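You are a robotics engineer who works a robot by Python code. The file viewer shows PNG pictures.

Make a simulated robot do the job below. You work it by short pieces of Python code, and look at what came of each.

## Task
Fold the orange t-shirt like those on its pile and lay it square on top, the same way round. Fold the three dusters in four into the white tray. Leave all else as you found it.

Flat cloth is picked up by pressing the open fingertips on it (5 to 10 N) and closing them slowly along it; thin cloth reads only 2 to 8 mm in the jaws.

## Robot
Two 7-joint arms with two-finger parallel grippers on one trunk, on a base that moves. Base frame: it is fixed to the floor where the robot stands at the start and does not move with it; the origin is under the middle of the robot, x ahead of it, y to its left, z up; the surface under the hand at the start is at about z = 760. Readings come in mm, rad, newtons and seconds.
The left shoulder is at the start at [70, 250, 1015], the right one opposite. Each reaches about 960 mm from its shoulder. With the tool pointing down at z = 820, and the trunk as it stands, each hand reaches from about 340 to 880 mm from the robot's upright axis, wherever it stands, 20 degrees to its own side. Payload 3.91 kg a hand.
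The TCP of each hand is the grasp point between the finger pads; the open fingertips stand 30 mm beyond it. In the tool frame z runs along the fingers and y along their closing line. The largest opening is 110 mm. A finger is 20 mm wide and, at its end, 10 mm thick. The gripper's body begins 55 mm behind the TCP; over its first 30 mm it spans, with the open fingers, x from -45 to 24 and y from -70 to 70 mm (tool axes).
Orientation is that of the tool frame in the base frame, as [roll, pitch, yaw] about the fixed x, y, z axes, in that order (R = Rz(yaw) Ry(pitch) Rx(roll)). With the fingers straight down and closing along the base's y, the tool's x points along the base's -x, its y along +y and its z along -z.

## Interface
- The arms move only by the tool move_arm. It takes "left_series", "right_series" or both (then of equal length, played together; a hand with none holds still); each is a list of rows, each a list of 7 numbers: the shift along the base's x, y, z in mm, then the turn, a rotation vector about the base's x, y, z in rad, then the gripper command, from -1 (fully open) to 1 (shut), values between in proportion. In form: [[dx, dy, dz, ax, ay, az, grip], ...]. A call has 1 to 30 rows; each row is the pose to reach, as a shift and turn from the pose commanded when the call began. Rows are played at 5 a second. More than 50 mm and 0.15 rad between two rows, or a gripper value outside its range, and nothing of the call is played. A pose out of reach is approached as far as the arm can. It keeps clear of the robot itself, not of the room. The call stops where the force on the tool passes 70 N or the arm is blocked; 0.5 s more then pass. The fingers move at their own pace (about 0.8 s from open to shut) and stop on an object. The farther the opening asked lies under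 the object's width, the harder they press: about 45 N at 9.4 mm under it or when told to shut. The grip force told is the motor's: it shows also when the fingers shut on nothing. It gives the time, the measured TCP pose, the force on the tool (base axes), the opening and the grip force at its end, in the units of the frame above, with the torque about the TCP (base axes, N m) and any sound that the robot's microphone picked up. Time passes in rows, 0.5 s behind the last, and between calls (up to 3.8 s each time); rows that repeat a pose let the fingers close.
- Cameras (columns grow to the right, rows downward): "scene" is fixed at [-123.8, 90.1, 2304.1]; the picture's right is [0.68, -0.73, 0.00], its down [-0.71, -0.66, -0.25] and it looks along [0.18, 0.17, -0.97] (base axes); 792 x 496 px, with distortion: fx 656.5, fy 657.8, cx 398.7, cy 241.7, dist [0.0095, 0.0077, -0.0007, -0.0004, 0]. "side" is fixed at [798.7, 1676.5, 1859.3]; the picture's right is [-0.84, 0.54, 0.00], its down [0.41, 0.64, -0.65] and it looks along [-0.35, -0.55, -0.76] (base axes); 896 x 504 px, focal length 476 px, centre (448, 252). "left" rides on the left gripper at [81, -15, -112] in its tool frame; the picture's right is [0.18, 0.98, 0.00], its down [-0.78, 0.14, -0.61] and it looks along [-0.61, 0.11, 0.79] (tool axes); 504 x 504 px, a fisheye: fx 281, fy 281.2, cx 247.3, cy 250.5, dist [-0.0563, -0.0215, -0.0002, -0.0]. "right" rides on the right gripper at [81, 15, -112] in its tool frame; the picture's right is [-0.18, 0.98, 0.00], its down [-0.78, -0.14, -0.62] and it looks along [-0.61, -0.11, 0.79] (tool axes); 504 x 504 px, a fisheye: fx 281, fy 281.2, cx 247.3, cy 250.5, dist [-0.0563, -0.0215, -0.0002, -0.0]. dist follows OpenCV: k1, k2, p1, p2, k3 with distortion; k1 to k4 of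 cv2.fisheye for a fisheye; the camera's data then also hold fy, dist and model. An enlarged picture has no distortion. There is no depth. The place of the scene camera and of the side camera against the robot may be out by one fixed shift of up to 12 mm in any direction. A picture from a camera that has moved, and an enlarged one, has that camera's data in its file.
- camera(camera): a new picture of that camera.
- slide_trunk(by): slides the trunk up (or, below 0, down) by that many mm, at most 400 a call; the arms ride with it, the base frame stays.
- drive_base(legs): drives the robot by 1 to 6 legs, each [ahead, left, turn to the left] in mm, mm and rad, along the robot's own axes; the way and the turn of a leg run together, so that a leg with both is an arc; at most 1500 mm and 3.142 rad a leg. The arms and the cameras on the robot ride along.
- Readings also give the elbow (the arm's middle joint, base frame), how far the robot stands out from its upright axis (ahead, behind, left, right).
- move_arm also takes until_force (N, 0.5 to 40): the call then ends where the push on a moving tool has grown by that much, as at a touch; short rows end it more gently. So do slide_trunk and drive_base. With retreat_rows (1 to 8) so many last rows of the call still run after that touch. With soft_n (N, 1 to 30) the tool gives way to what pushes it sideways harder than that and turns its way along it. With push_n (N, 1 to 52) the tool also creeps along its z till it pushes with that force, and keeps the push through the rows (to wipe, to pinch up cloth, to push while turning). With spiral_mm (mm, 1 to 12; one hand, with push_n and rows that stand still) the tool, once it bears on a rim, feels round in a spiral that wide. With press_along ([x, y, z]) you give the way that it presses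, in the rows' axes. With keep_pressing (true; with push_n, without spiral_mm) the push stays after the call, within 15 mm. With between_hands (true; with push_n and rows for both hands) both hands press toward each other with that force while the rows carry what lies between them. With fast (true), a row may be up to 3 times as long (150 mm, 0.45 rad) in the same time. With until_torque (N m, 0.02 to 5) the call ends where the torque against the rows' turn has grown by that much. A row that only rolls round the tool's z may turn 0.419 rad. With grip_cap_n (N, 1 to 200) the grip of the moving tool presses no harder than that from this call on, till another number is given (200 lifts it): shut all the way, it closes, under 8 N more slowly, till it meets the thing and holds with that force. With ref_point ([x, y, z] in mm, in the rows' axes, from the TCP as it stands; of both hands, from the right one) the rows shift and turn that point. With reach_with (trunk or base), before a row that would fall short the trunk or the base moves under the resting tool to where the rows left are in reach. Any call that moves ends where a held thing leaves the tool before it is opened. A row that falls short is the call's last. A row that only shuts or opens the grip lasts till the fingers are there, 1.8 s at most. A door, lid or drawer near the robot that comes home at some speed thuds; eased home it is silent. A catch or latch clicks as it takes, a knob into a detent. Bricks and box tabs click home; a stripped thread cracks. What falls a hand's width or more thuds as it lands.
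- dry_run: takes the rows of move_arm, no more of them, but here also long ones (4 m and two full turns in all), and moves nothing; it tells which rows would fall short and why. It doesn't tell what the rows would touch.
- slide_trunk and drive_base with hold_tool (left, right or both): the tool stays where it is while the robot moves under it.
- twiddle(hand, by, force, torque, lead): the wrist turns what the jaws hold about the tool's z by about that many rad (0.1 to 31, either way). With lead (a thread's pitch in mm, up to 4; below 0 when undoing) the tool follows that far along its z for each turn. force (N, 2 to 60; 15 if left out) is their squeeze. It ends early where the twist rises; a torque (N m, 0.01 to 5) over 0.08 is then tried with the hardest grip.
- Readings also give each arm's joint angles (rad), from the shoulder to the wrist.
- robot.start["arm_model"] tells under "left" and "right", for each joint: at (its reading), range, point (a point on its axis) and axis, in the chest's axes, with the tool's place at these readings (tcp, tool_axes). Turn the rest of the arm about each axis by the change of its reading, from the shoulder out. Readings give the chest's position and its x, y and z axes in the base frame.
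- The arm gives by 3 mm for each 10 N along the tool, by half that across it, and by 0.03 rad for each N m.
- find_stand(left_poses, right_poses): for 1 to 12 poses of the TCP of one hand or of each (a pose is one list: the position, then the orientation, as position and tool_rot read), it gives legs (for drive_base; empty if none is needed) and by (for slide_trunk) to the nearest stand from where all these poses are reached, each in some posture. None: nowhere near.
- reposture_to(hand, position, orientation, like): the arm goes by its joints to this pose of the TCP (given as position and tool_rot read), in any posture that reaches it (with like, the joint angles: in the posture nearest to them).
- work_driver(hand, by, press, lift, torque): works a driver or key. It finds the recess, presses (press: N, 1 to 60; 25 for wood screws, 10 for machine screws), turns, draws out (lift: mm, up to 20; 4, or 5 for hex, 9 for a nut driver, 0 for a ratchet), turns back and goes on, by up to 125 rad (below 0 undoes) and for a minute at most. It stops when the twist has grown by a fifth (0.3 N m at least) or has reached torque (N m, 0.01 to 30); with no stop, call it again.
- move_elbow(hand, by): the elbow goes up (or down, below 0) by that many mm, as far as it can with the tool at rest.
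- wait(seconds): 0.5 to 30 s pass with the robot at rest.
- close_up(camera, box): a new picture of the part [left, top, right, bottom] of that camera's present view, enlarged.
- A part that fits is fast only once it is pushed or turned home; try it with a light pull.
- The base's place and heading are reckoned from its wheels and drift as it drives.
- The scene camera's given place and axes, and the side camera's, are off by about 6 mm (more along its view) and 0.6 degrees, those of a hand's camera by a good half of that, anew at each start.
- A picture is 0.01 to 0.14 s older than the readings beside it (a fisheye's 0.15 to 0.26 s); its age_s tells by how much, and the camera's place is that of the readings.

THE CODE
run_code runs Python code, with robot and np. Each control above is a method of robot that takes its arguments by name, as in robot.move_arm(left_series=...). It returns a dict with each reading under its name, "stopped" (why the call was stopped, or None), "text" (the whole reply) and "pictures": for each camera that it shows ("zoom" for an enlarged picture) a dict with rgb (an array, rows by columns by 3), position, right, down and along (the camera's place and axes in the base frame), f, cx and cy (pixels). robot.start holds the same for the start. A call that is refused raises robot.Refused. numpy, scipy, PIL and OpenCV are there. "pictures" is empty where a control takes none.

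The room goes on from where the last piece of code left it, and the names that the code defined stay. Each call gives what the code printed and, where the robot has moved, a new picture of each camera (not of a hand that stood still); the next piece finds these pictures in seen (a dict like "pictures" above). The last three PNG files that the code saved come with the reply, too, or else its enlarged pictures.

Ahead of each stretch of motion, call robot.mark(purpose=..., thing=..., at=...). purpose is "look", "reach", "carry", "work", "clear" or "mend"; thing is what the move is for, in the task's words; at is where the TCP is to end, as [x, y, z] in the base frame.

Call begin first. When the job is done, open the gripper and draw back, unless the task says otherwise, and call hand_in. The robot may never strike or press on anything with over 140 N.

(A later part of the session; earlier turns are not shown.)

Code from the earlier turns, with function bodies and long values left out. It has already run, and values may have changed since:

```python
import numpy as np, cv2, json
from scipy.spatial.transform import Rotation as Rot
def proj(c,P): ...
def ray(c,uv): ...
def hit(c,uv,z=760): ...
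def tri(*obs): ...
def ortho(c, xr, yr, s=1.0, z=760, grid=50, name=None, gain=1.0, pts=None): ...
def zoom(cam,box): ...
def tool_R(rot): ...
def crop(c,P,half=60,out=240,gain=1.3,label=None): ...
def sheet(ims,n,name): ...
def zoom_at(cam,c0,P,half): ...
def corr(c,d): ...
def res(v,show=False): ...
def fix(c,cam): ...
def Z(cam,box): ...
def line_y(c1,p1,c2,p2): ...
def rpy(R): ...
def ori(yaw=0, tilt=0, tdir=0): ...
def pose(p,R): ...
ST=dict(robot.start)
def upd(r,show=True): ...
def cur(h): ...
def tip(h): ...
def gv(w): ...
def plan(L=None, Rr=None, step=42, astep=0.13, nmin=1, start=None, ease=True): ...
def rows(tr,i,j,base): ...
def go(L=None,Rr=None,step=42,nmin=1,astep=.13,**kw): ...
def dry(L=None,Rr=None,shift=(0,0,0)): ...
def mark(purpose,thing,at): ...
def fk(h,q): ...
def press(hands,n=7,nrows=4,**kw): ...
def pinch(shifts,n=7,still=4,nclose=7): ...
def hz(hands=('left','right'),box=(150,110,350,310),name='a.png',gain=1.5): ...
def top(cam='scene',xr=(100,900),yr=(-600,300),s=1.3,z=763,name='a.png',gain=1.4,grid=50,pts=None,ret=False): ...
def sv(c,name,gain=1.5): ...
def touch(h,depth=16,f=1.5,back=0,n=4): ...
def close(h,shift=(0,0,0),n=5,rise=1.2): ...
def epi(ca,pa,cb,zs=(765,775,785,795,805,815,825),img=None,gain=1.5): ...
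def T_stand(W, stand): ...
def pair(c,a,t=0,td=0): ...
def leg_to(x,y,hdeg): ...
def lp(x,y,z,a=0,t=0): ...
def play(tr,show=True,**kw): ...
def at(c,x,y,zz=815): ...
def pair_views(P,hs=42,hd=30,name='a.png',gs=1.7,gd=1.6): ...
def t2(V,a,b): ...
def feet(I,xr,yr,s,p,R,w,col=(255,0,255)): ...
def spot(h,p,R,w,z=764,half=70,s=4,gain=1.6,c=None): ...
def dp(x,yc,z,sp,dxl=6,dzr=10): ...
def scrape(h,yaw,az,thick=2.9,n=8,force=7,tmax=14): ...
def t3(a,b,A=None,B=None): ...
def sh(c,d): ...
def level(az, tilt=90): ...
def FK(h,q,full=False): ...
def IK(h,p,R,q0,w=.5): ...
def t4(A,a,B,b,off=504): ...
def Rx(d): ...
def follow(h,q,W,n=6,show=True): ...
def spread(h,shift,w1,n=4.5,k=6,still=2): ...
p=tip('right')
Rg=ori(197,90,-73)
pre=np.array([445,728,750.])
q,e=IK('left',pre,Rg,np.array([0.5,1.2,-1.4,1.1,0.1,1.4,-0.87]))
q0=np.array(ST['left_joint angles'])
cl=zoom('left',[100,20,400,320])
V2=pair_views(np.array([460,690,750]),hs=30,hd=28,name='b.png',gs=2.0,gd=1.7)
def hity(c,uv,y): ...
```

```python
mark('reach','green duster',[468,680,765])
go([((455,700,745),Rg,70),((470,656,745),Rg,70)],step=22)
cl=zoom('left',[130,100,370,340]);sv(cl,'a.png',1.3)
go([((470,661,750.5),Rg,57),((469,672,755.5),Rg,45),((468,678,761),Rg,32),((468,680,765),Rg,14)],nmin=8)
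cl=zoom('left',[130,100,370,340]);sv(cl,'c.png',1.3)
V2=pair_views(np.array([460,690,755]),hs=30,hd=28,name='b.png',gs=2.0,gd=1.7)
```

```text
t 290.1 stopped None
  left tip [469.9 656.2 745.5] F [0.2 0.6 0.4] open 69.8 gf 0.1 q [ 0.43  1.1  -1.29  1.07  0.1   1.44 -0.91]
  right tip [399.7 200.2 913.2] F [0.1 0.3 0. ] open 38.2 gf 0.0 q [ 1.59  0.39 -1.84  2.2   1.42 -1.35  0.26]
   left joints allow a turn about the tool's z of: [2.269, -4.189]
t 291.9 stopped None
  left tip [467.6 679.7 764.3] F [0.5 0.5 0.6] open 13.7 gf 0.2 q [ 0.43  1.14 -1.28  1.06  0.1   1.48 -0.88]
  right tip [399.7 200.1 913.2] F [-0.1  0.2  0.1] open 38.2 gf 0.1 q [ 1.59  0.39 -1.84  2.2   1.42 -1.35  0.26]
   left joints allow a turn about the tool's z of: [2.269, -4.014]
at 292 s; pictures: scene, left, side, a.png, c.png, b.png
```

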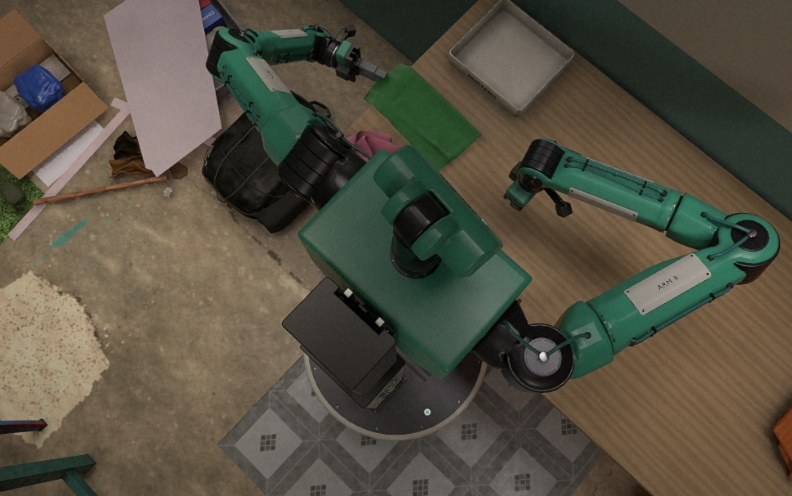

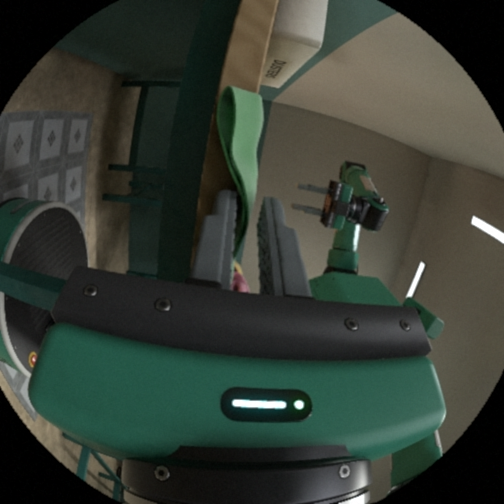

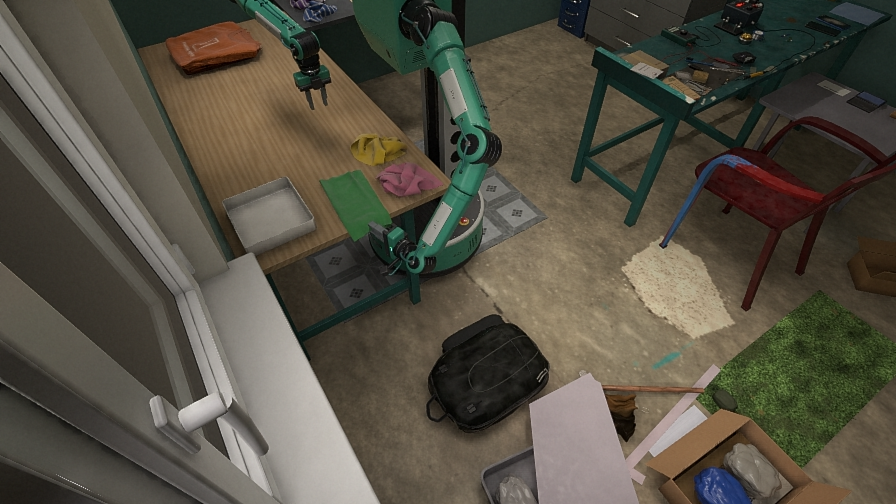

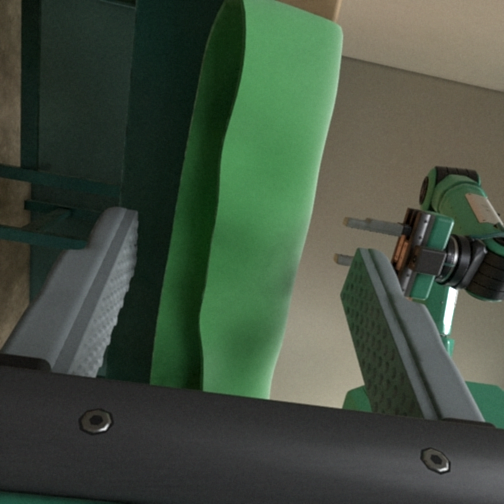

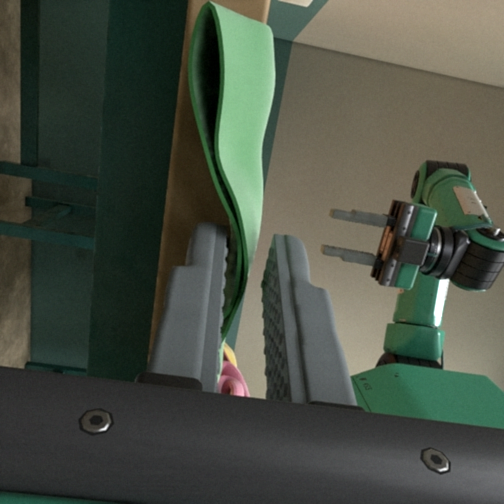

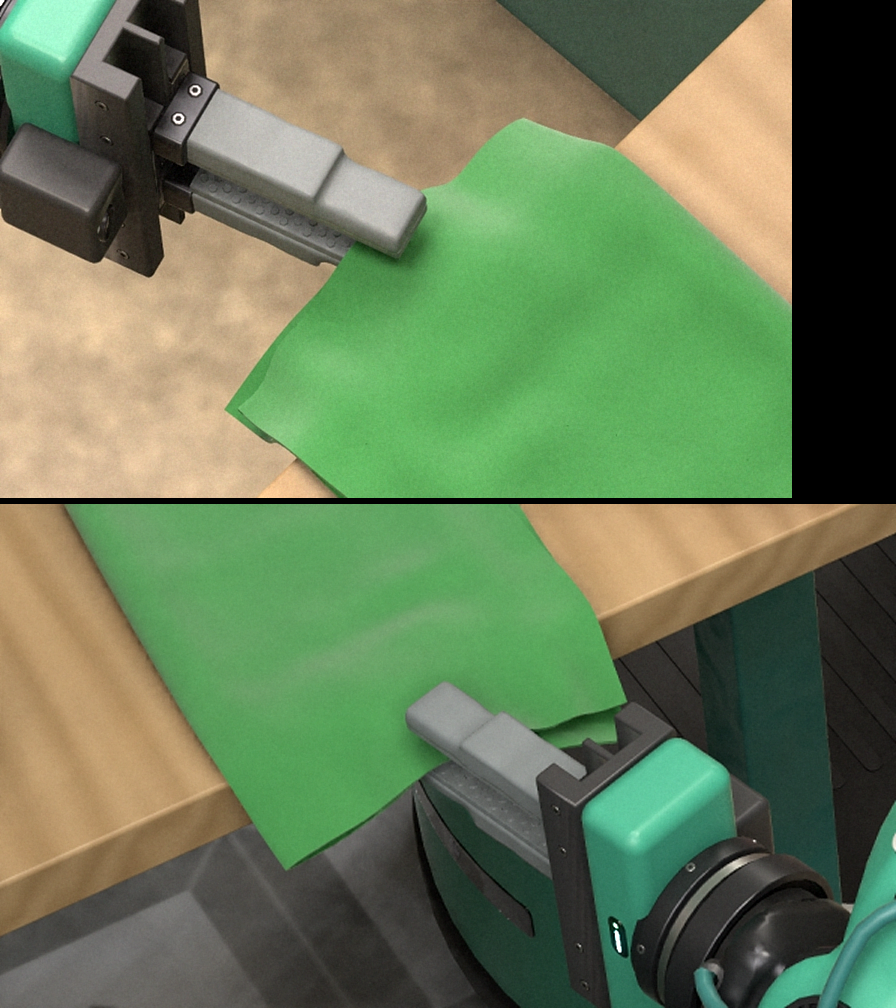

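```python
def Rz(d): return Rot.from_euler('z',d,degrees=True).as_matrix()
def dryf(L=None,Rr=None,**kw):
    tr=plan(L,Rr,**kw);N=len(next(iter(tr.values()))[0]);base={h:cur(h) for h in tr}
    o=rows(tr,0,N,base)
    if N>30:
        idx=np.linspace(0,N-1,30).round().astype(int);o={k:[v[i] for i in idx] for k,v in o.items()}
    r=robot.dry_run(**o);print(N,r['text']);return 'every row' in r['text']
r=close('left',shift=(0,0,1),n=2,rise=0)
Rs=Rz(3.5)@Rg
WL=[((467,660,830),Rx(22)@Rg,0),((465,595,915),Rx(52)@Rs,0),((465,505,1005),Rx(80)@Rs,0),((490,450,1080),Rx(90)@Rs,0),((600,425,1105),Rx(90)@Rs,0),((718,420,1098),Rx(90)@Rs,0)]
follow('left',np.array(ST['left_joint angles']),WL)
if dryf(WL,step=30):
    mark('carry','green duster',[718,420,1098])
    go(WL,step=30)
```

```text
t 293.3 stopped None
  left tip [468.8 679.3 765.9] F [0.6 0.4 0.5] open 2.5 gf 45.5 q [ 0.44  1.14 -1.27  1.07  0.1   1.48 -0.88]
  right tip [399.7 200.1 913.2] F [-0.1  0.  -0.1] open 38.2 gf 0.1 q [ 1.59  0.39 -1.84  2.2   1.42 -1.35  0.26]
   left joints allow a turn about the tool's z of: [2.269, -4.014]
    [467. 660. 830.] [ 0.53  1.44 -1.27  1.55 -0.13  1.   -0.76] 0.0 [ 128.  872. 1157.]
    [465. 595. 915.] [ 0.63  1.64 -1.09  2.13 -1.15  0.57  0.23] 0.0 [  88.  879. 1229.]
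    [ 465.  505. 1005.] [ 0.95  1.27 -0.92  2.43 -1.89  1.42  1.12] 0.0 [ 203.  856. 1149.]
    [ 490.  450. 1080.] [ 1.25  0.91 -0.97  2.36 -1.83  1.87  1.28] 0.0 [ 337.  785. 1146.]
    [ 600.  425. 1105.] [ 1.34  0.73 -1.02  2.01 -1.91  1.86  1.1 ] 0.0 [ 390.  735. 1157.]
    [ 718.  420. 1098.] [ 1.39  0.59 -1.08  1.61 -2.01  1.74  0.87] 0.0 [ 426.  688. 1165.]
29 every row is in reach
t 299.6 stopped None
  left tip [ 717.8  419.4 1098.3] F [-0.1  1.2 -0.1] open 2.5 gf 45.0 q [ 1.49  0.63 -1.22  1.63 -1.92  1.67  0.91]
  right tip [399.8 199.6 913.1] F [-0.1  0.3  0. ] open 38.2 gf 0.1 q [ 1.59  0.39 -1.84  2.21  1.42 -1.35  0.26]
   left joints allow a turn about the tool's z of: [3.84, -2.269]
at 300 s; pictures: scene, left, side
```

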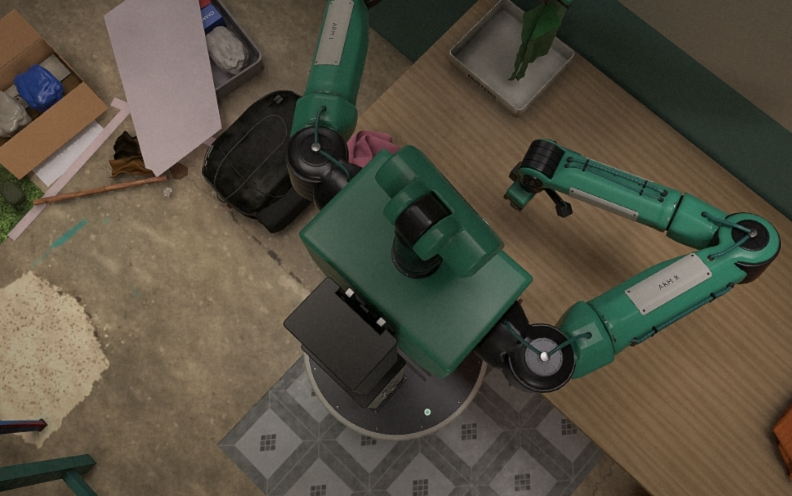

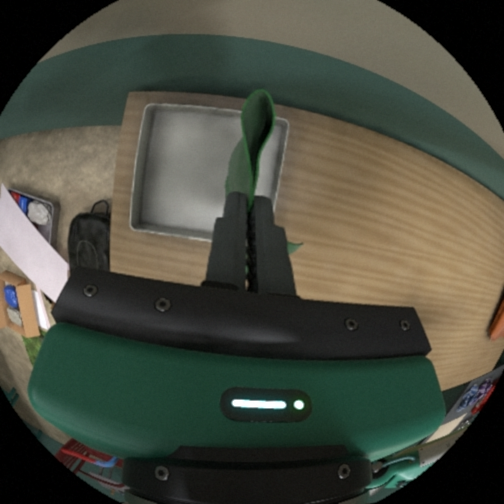

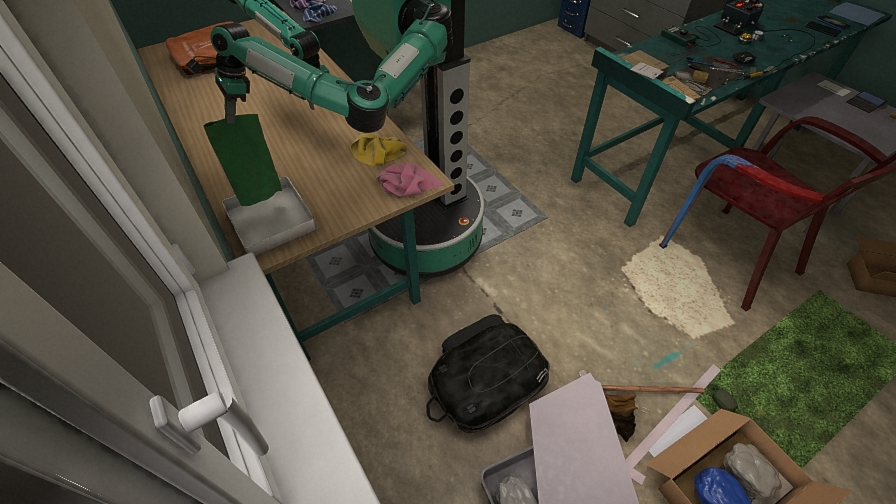

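```python
V=pair_views(np.array([715,430,900]),hs=48,hd=56,name='b.png',gs=2.6,gd=2.2)
```

```text
at 301 s; pictures: b.png
```

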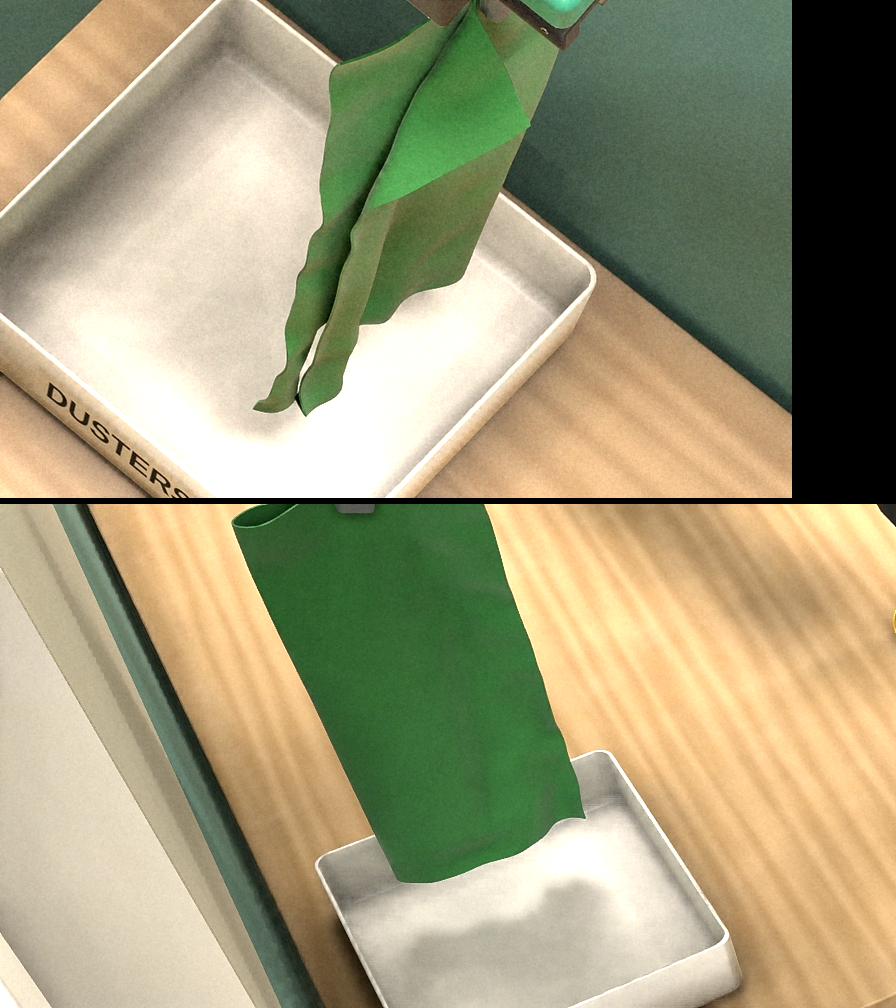

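```python
print('lower free corner (bottom layer)',t2(V,(253,410),(585,818)),'lower fold corner',t2(V,(462,281),(398,880)))
V3=pair_views(np.array([690,420,1060]),hs=40,hd=42,name='b.png',gs=2.6,gd=2.4)
cl=zoom('left',[160,70,360,290]);sv(cl,'a.png',2)
```

```text
lower free corner (bottom layer) (array([648.1, 442. , 820.3]), 0.7) lower fold corner (array([778.1, 416.2, 807.3]), 1.0)
at 301 s; pictures: b.png, a.png
```

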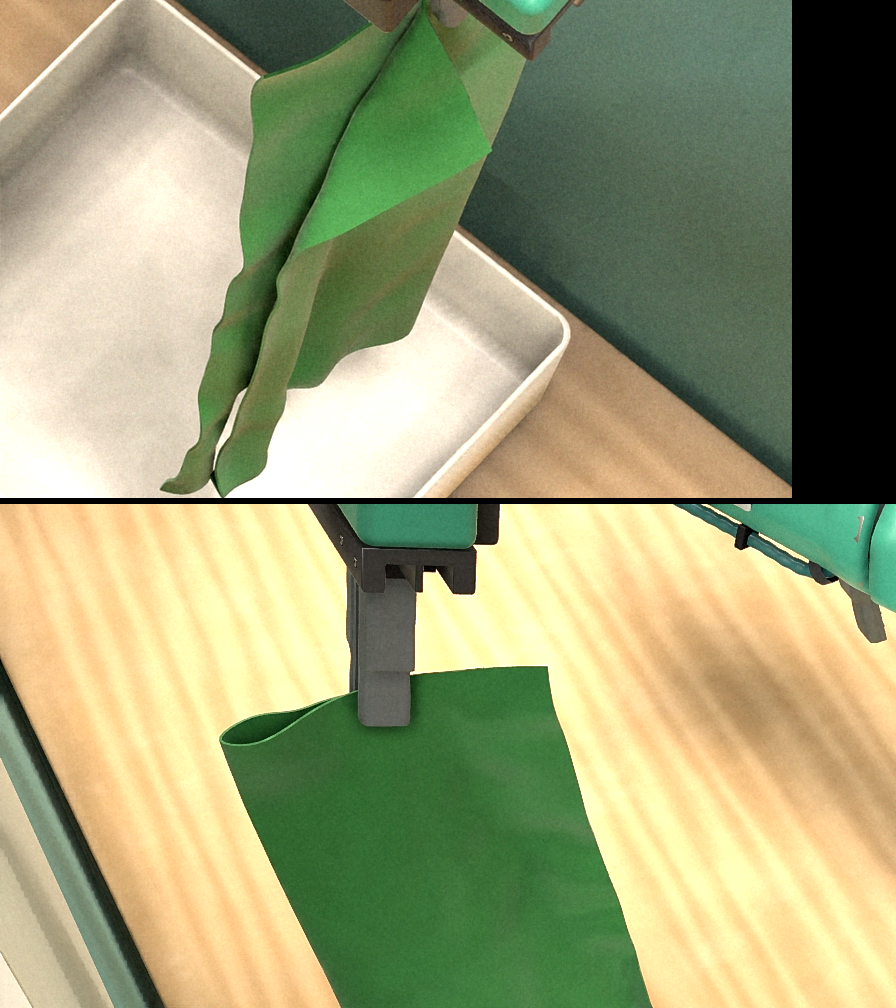

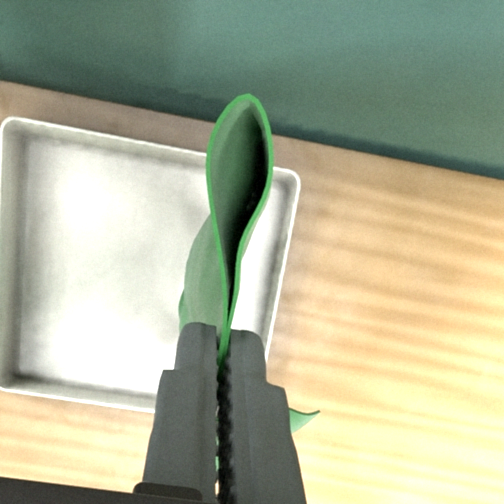

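```python
print('bottom-layer upper corner',t2(V3,(254,82),(548,667)))
p,e=tri((V3[0],(492,151)),(cl,(319,411)));print('top-layer corner',p.round(1),e)
print(hit(V3[0],(222,497),822).round(),hit(V3[0],(298,250),1030).round())
```

```text
bottom-layer upper corner (array([ 636.6,  450.1, 1106.5]), 1.8)
top-layer corner [ 697.2  380.  1069.5] [5.994034732379035, 5.994034732379069]
[662. 422. 822.] [ 643.  419. 1030.]
at 301 s; pictures: none, as the robot has not moved
```

```python
yb=552;xt=719
PP=[(-8,1060,90),(4,1041,93),(50,1010,100),(125,945,106),(175,892,98)]
W0=[((xt,500,1090),Rx(90)@Rs,0),((xt,yb+12,1072),Rx(90)@Rs,0)]
WL=[((xt,yb-d,z),Rx(a)@Rs,0) for d,z,a in PP]
if dryf(W0+WL,step=22):
    mark('work','green duster',[xt,yb-175,892])
    go(W0,step=22)
    go(WL,step=20)
    V=pair_views(np.array([715,480,800]),hs=48,hd=50,name='b.png',gs=2.2,gd=1.9)
```

```text
23 every row is in reach
t 303.0 stopped None
  left tip [ 718.4  564.7 1071.9] F [ 0.3  0.8 -0.2] open 2.5 gf 44.9 q [ 1.41  0.89 -1.18  1.63 -1.89  1.57  0.67]
  right tip [399.7 200.2 913.2] F [-0.1  0.1 -0.1] open 38.2 gf 0.2 q [ 1.59  0.39 -1.84  2.21  1.43 -1.35  0.26]
   left joints allow a turn about the tool's z of: [3.665, -2.618]
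t 307.2 stopped None
  left tip [718.9 376.7 892. ] F [0.2 0.7 0. ] open 2.5 gf 44.6 q [ 1.24  0.5  -1.4   1.56 -2.23  1.5   1.02]
  right tip [399.8 199.4 913.1] F [-0.2  0.1  0.1] open 38.2 gf 0.2 q [ 1.59  0.39 -1.84  2.21  1.42 -1.35  0.26]
   left joints allow a turn about the tool's z of: [4.189, -2.443]
at 307 s; pictures: scene, left, side, b.png
```

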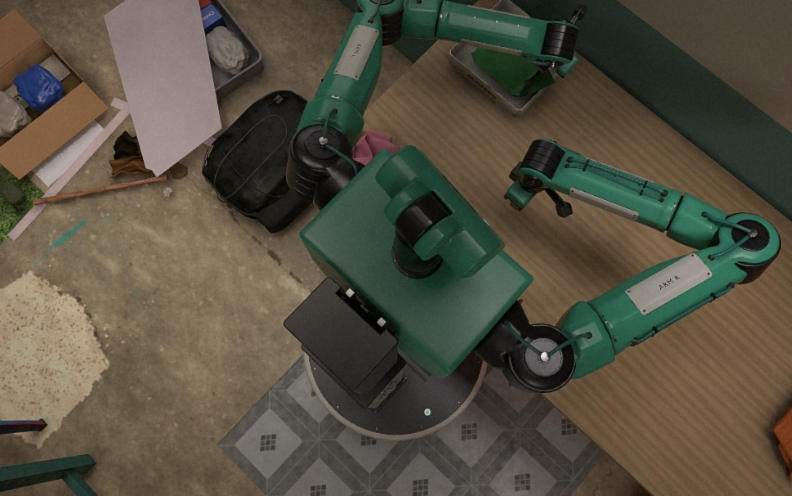

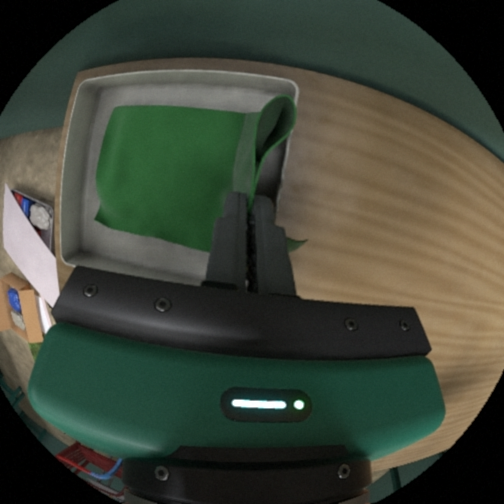

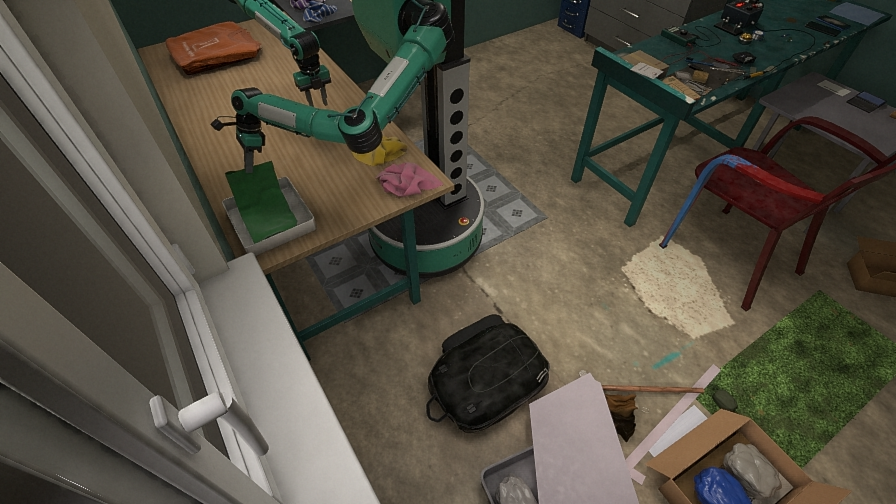

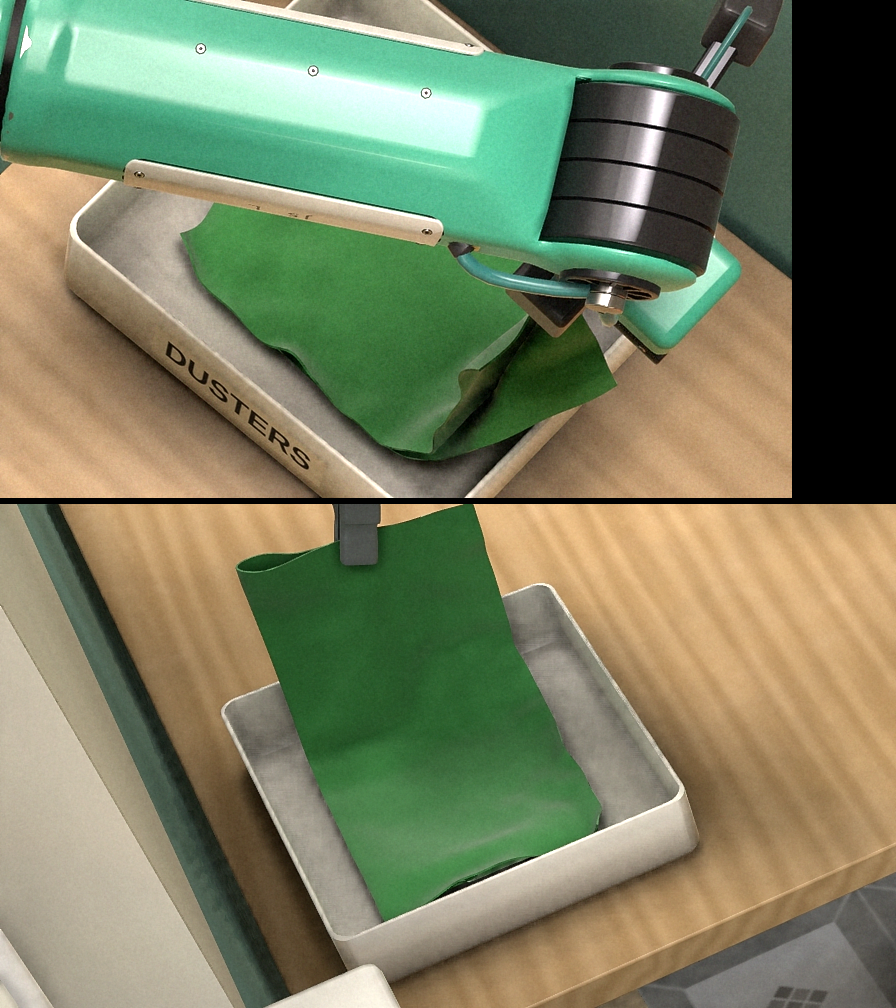

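```python
cl=zoom('left',[50,55,320,300])
ortho(cl,(600,840),(350,620),3,766,25,'a.png',2.0)
print(hit(V[0],(181,235),768).round())
```

```text
[665. 573. 768.]
at 307 s; pictures: a.png
```

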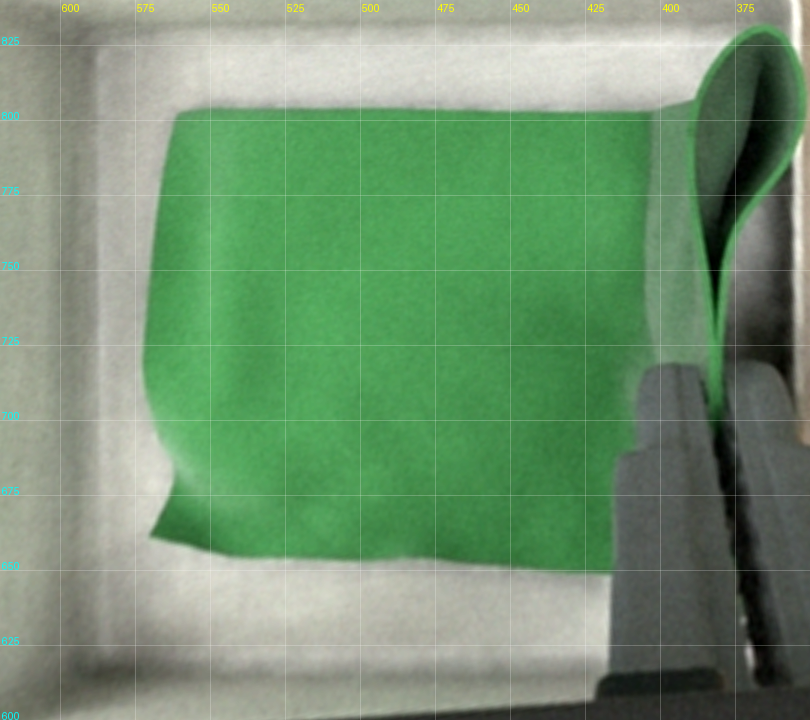

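```python
WL=[((722,405,875),Rx(90)@Rs,0),((725,445,862),Rx(80)@Rs,0),((727,492,832),Rx(70)@Rs,0),((727,523,805),Rx(64)@Rs,0),((727,537,786),Rx(62)@Rs,0)]
if dryf(WL,step=20):
    mark('work','green duster',[727,537,786])
    go(WL,step=19)
    V=pair_views(np.array([715,490,790]),hs=44,hd=44,name='b.png',gs=2.2,gd=1.9)
```

```text
12 every row is in reach
t 311.0 stopped None
  left tip [727.1 537.5 785.5] F [0.2 0.4 0.3] open 2.5 gf 45.1 q [ 0.88  0.84 -1.12  1.34 -1.64  0.86  0.37]
  right tip [399.8 200.1 913.2] F [-0.2  0.   0.2] open 38.2 gf 0.1 q [ 1.59  0.39 -1.84  2.21  1.42 -1.35  0.26]
   left joints allow a turn about the tool's z of: [3.316, -2.618]
at 311 s; pictures: scene, left, side, b.png
```

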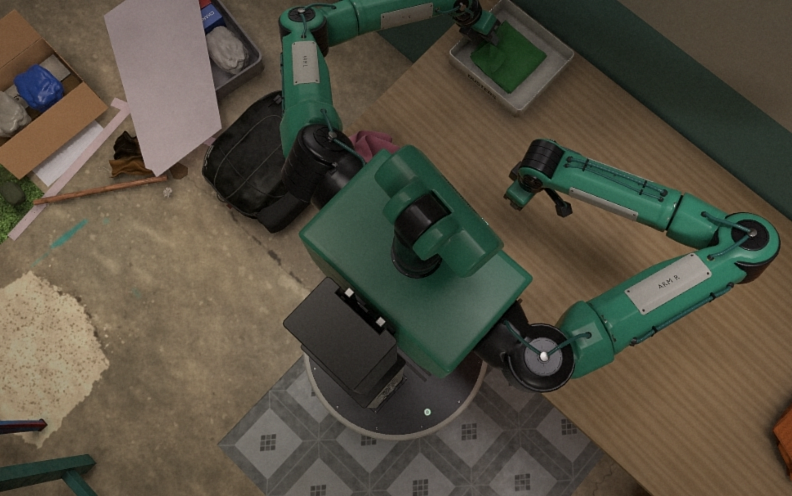

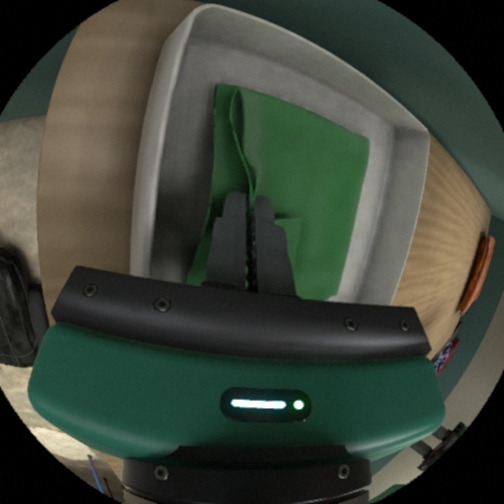

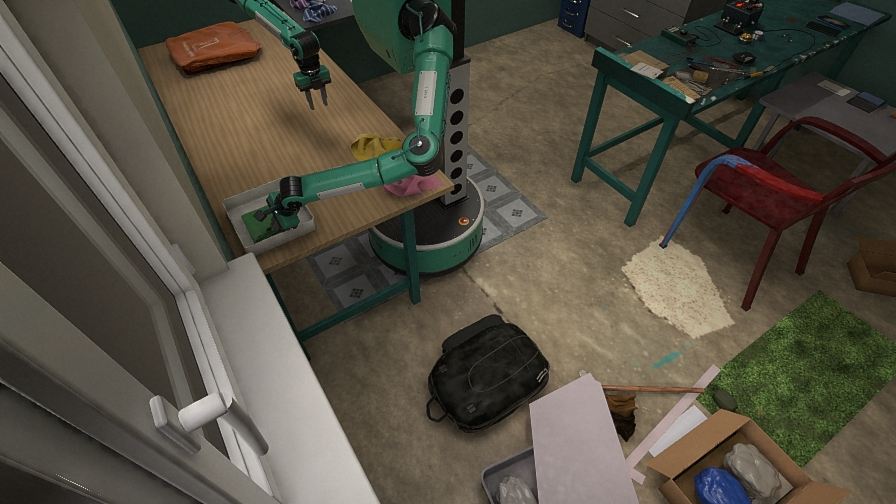

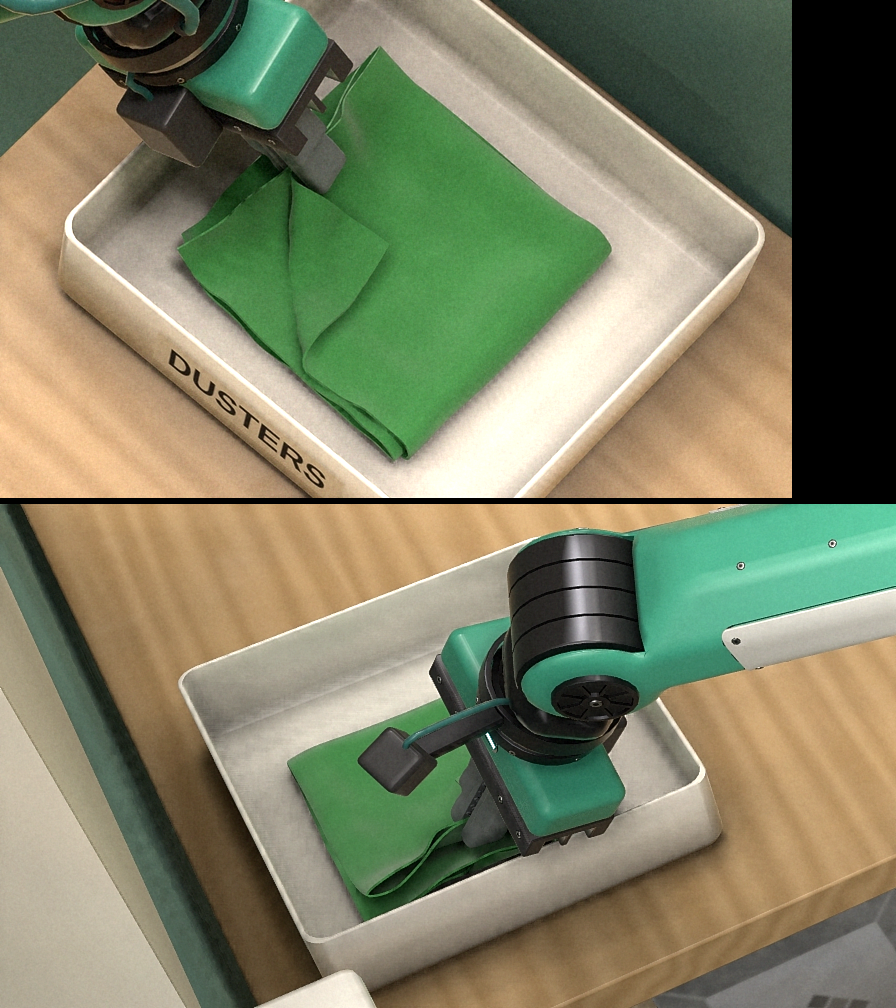

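```python
mark('clear','green duster',[712,565,850])
Rr_=Rx(62)@Rs
go([((727,542,784),Rr_,0),((727,543,784),Rr_,14)],nmin=4)
go([((722,556,805),Rr_,16),((712,565,850),Rx(75)@Rs,16)],step=25)
V=pair_views(np.array([700,510,785]),hs=34,hd=34,name='b.png',gs=2.2,gd=1.9)
cl=zoom('left',[130,60,400,330]);sv(cl,'a.png',2)
```

```text
t 312.1 stopped None
  left tip [726.9 542.8 784. ] F [0.2 0.6 0.4] open 14.0 gf 0.1 q [ 0.89  0.84 -1.12  1.33 -1.63  0.88  0.35]
  right tip [399.7 200.2 913.2] F [-0.1  0.  -0.1] open 38.2 gf 0.1 q [ 1.59  0.39 -1.84  2.21  1.42 -1.35  0.26]
   left joints allow a turn about the tool's z of: [3.316, -2.618]
t 313.3 stopped None
  left tip [712.3 565.8 849.5] F [0.1 0.7 0.2] open 16.2 gf 0.1 q [ 1.03  0.94 -1.2   1.53 -1.86  1.03  0.58]
  right tip [400.1 200.4 913.2] F [-0.2  0.1 -0.1] open 38.2 gf 0.2 q [ 1.59  0.39 -1.84  2.21  1.43 -1.35  0.26]
   left joints allow a turn about the tool's z of: [3.491, -2.443]
at 313 s; pictures: scene, left, side, b.png, a.png
```

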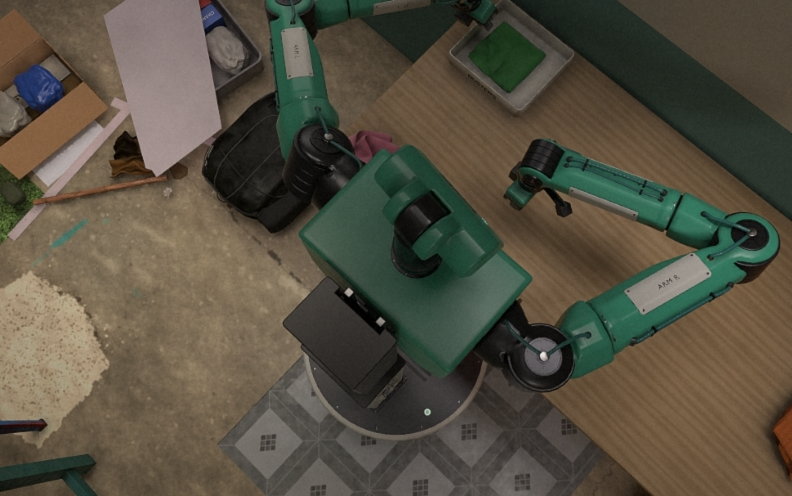

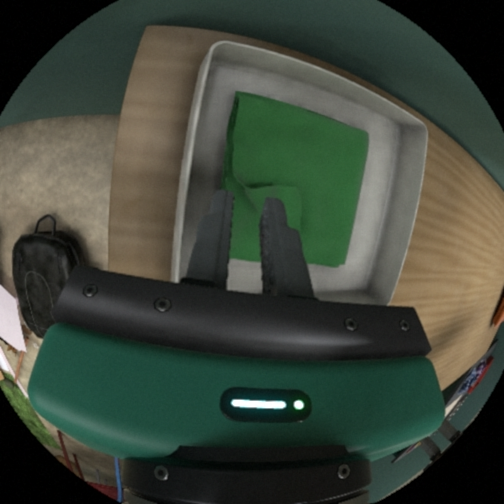

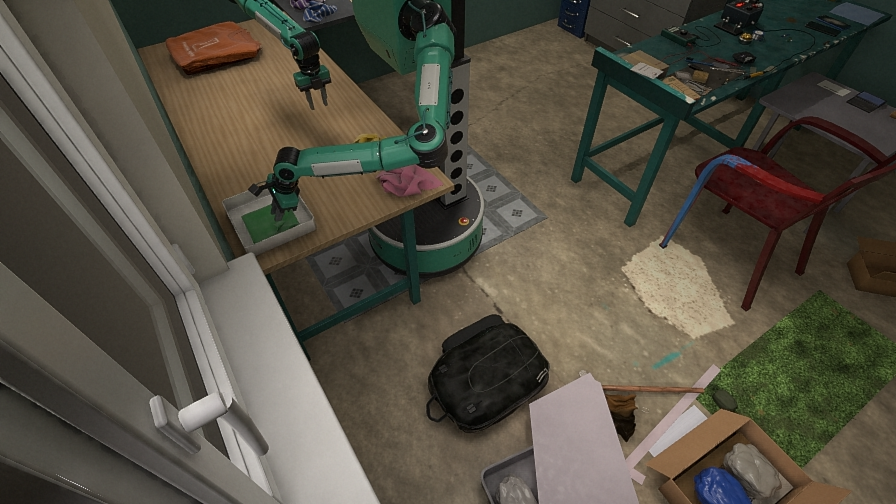

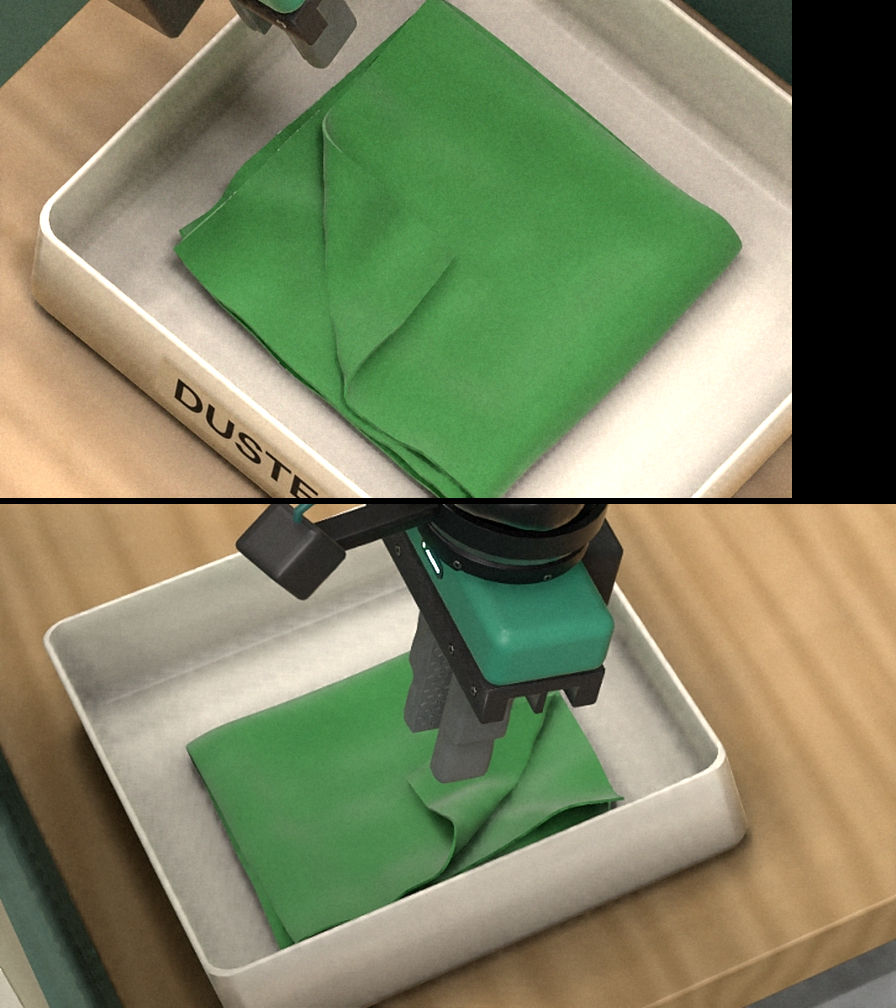

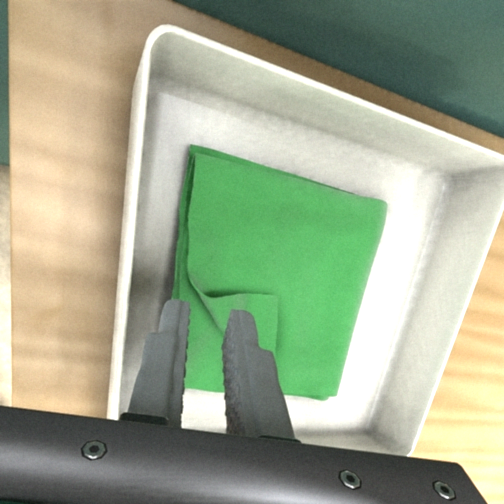

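```python
print('ear tip',t2(V,(455,256),(407,781)),'ear edge arch',t2(V,(328,130),(453,822)),'hinge low',t2(V,(348,385),(555,697)),'3rd corner',t2(V,(175,250),(624,799)))
print('fold corner',t2(V,(742,243),(187,748)))
p,e=tri((V[0],(455,256)),(cl,(277,294)));print(p.round(1),e)
ortho(cl,(620,820),(400,600),4,776,25,'a.png',2.2)
ortho(V[0],(620,820),(400,600),4,776,25,'c.png',2.2)
V4=pair_views(np.array([695,515,780]),hs=17,hd=15,name='b.png',gs=2.4,gd=2.2)
```

```text
ear tip (array([718.4, 497.2, 772.6]), 0.4) ear edge arch (array([712.3, 556.2, 796.3]), 0.6) hinge low (array([649.1, 490.1, 779.4]), 0.9) 3rd corner (array([646.4, 568.3, 782.9]), 0.3)
fold corner (array([791.6, 426.2, 772.8]), 0.4)
[725.4 494.4 771.1] [7.035666498104613, 7.035666498104389]
at 313 s; pictures: a.png, c.png, b.png
```

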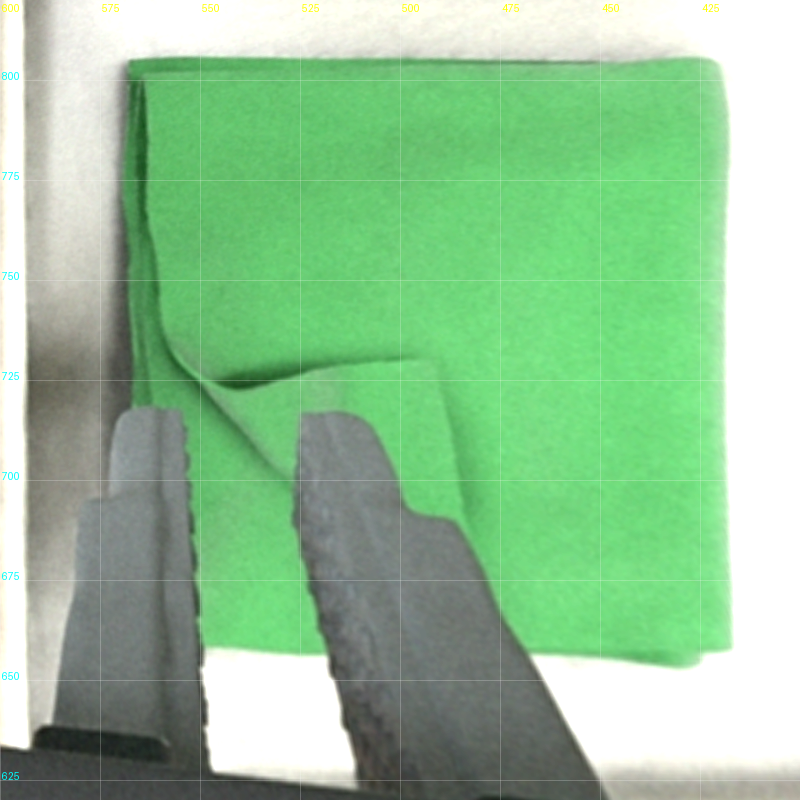

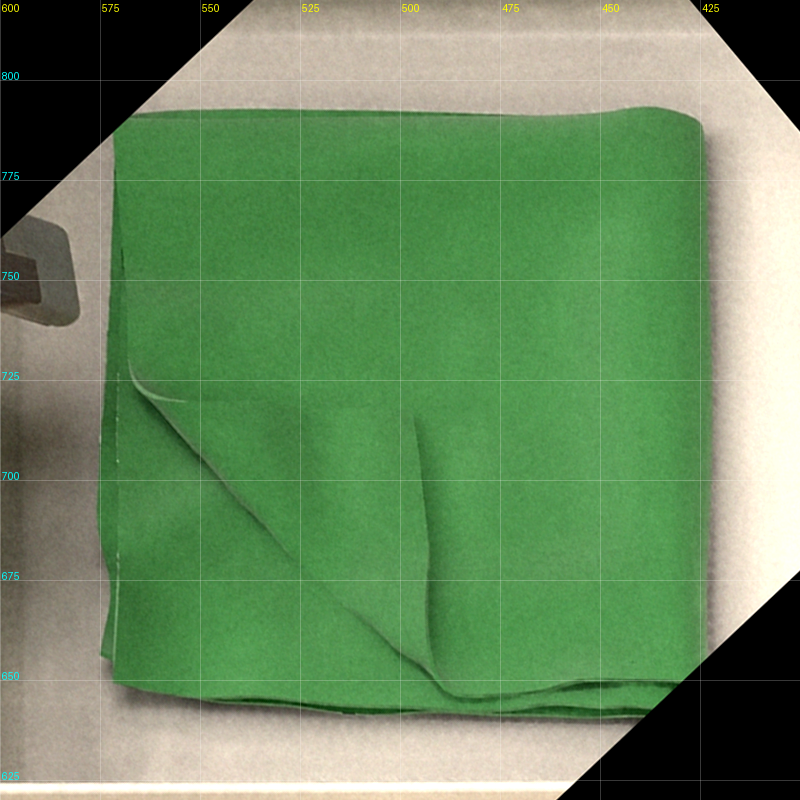

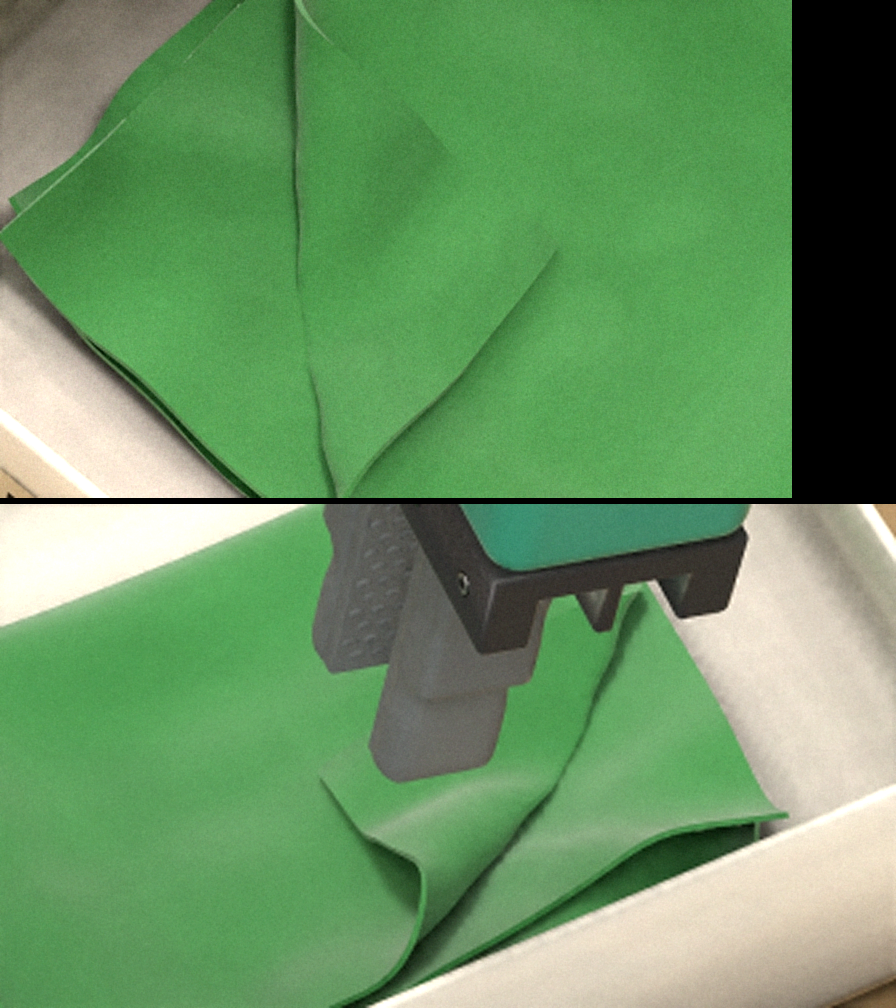

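```python
u=np.array([-1,1,0])/np.sqrt(2)
E=np.array([718+8,497-4,0.])
def wipe_pose(w,hB,z,A0=-6):
    t=np.degrees(np.arctan2(hB,w+10));c=u*np.cos(np.radians(t))+np.array([0,0,1])*np.sin(np.radians(t))
    return (E+[0,0,z]+u*(A0-10)+c*(10+w/2),ori(225,t,135),w)
P0=wipe_pose(20,3.2,798)
mark('mend','green duster',list(wipe_pose(20,3.2,770)[0]))
if dryf([P0,wipe_pose(20,3.2,770),wipe_pose(106,2.5,770)]):
    go([((720,520,830),ori(205,8,60),20),P0],step=25)
    spot('left',P0[0],P0[1],20,z=773,half=70,s=5,gain=2).save('a.png')
    V4=pair_views(np.array([705,505,785]),hs=22,hd=20,name='b.png',gs=2.4,gd=2.2)
```

```text
11 every row is in reach
t 315.9 stopped None
  left tip [723.1 494.4 801. ] F [0.1 0.9 0.5] open 20.2 gf 0.1 q [ 1.14  0.51 -1.28  1.12 -1.96  1.56  1.36]
  right tip [399.7 199.6 913.3] F [-0.3  0.1 -0.1] open 38.2 gf 0.1 q [ 1.59  0.39 -1.84  2.21  1.42 -1.35  0.26]
   left joints allow a turn about the tool's z of: [4.363, -1.745]
at 316 s; pictures: scene, left, side, a.png, b.png
```

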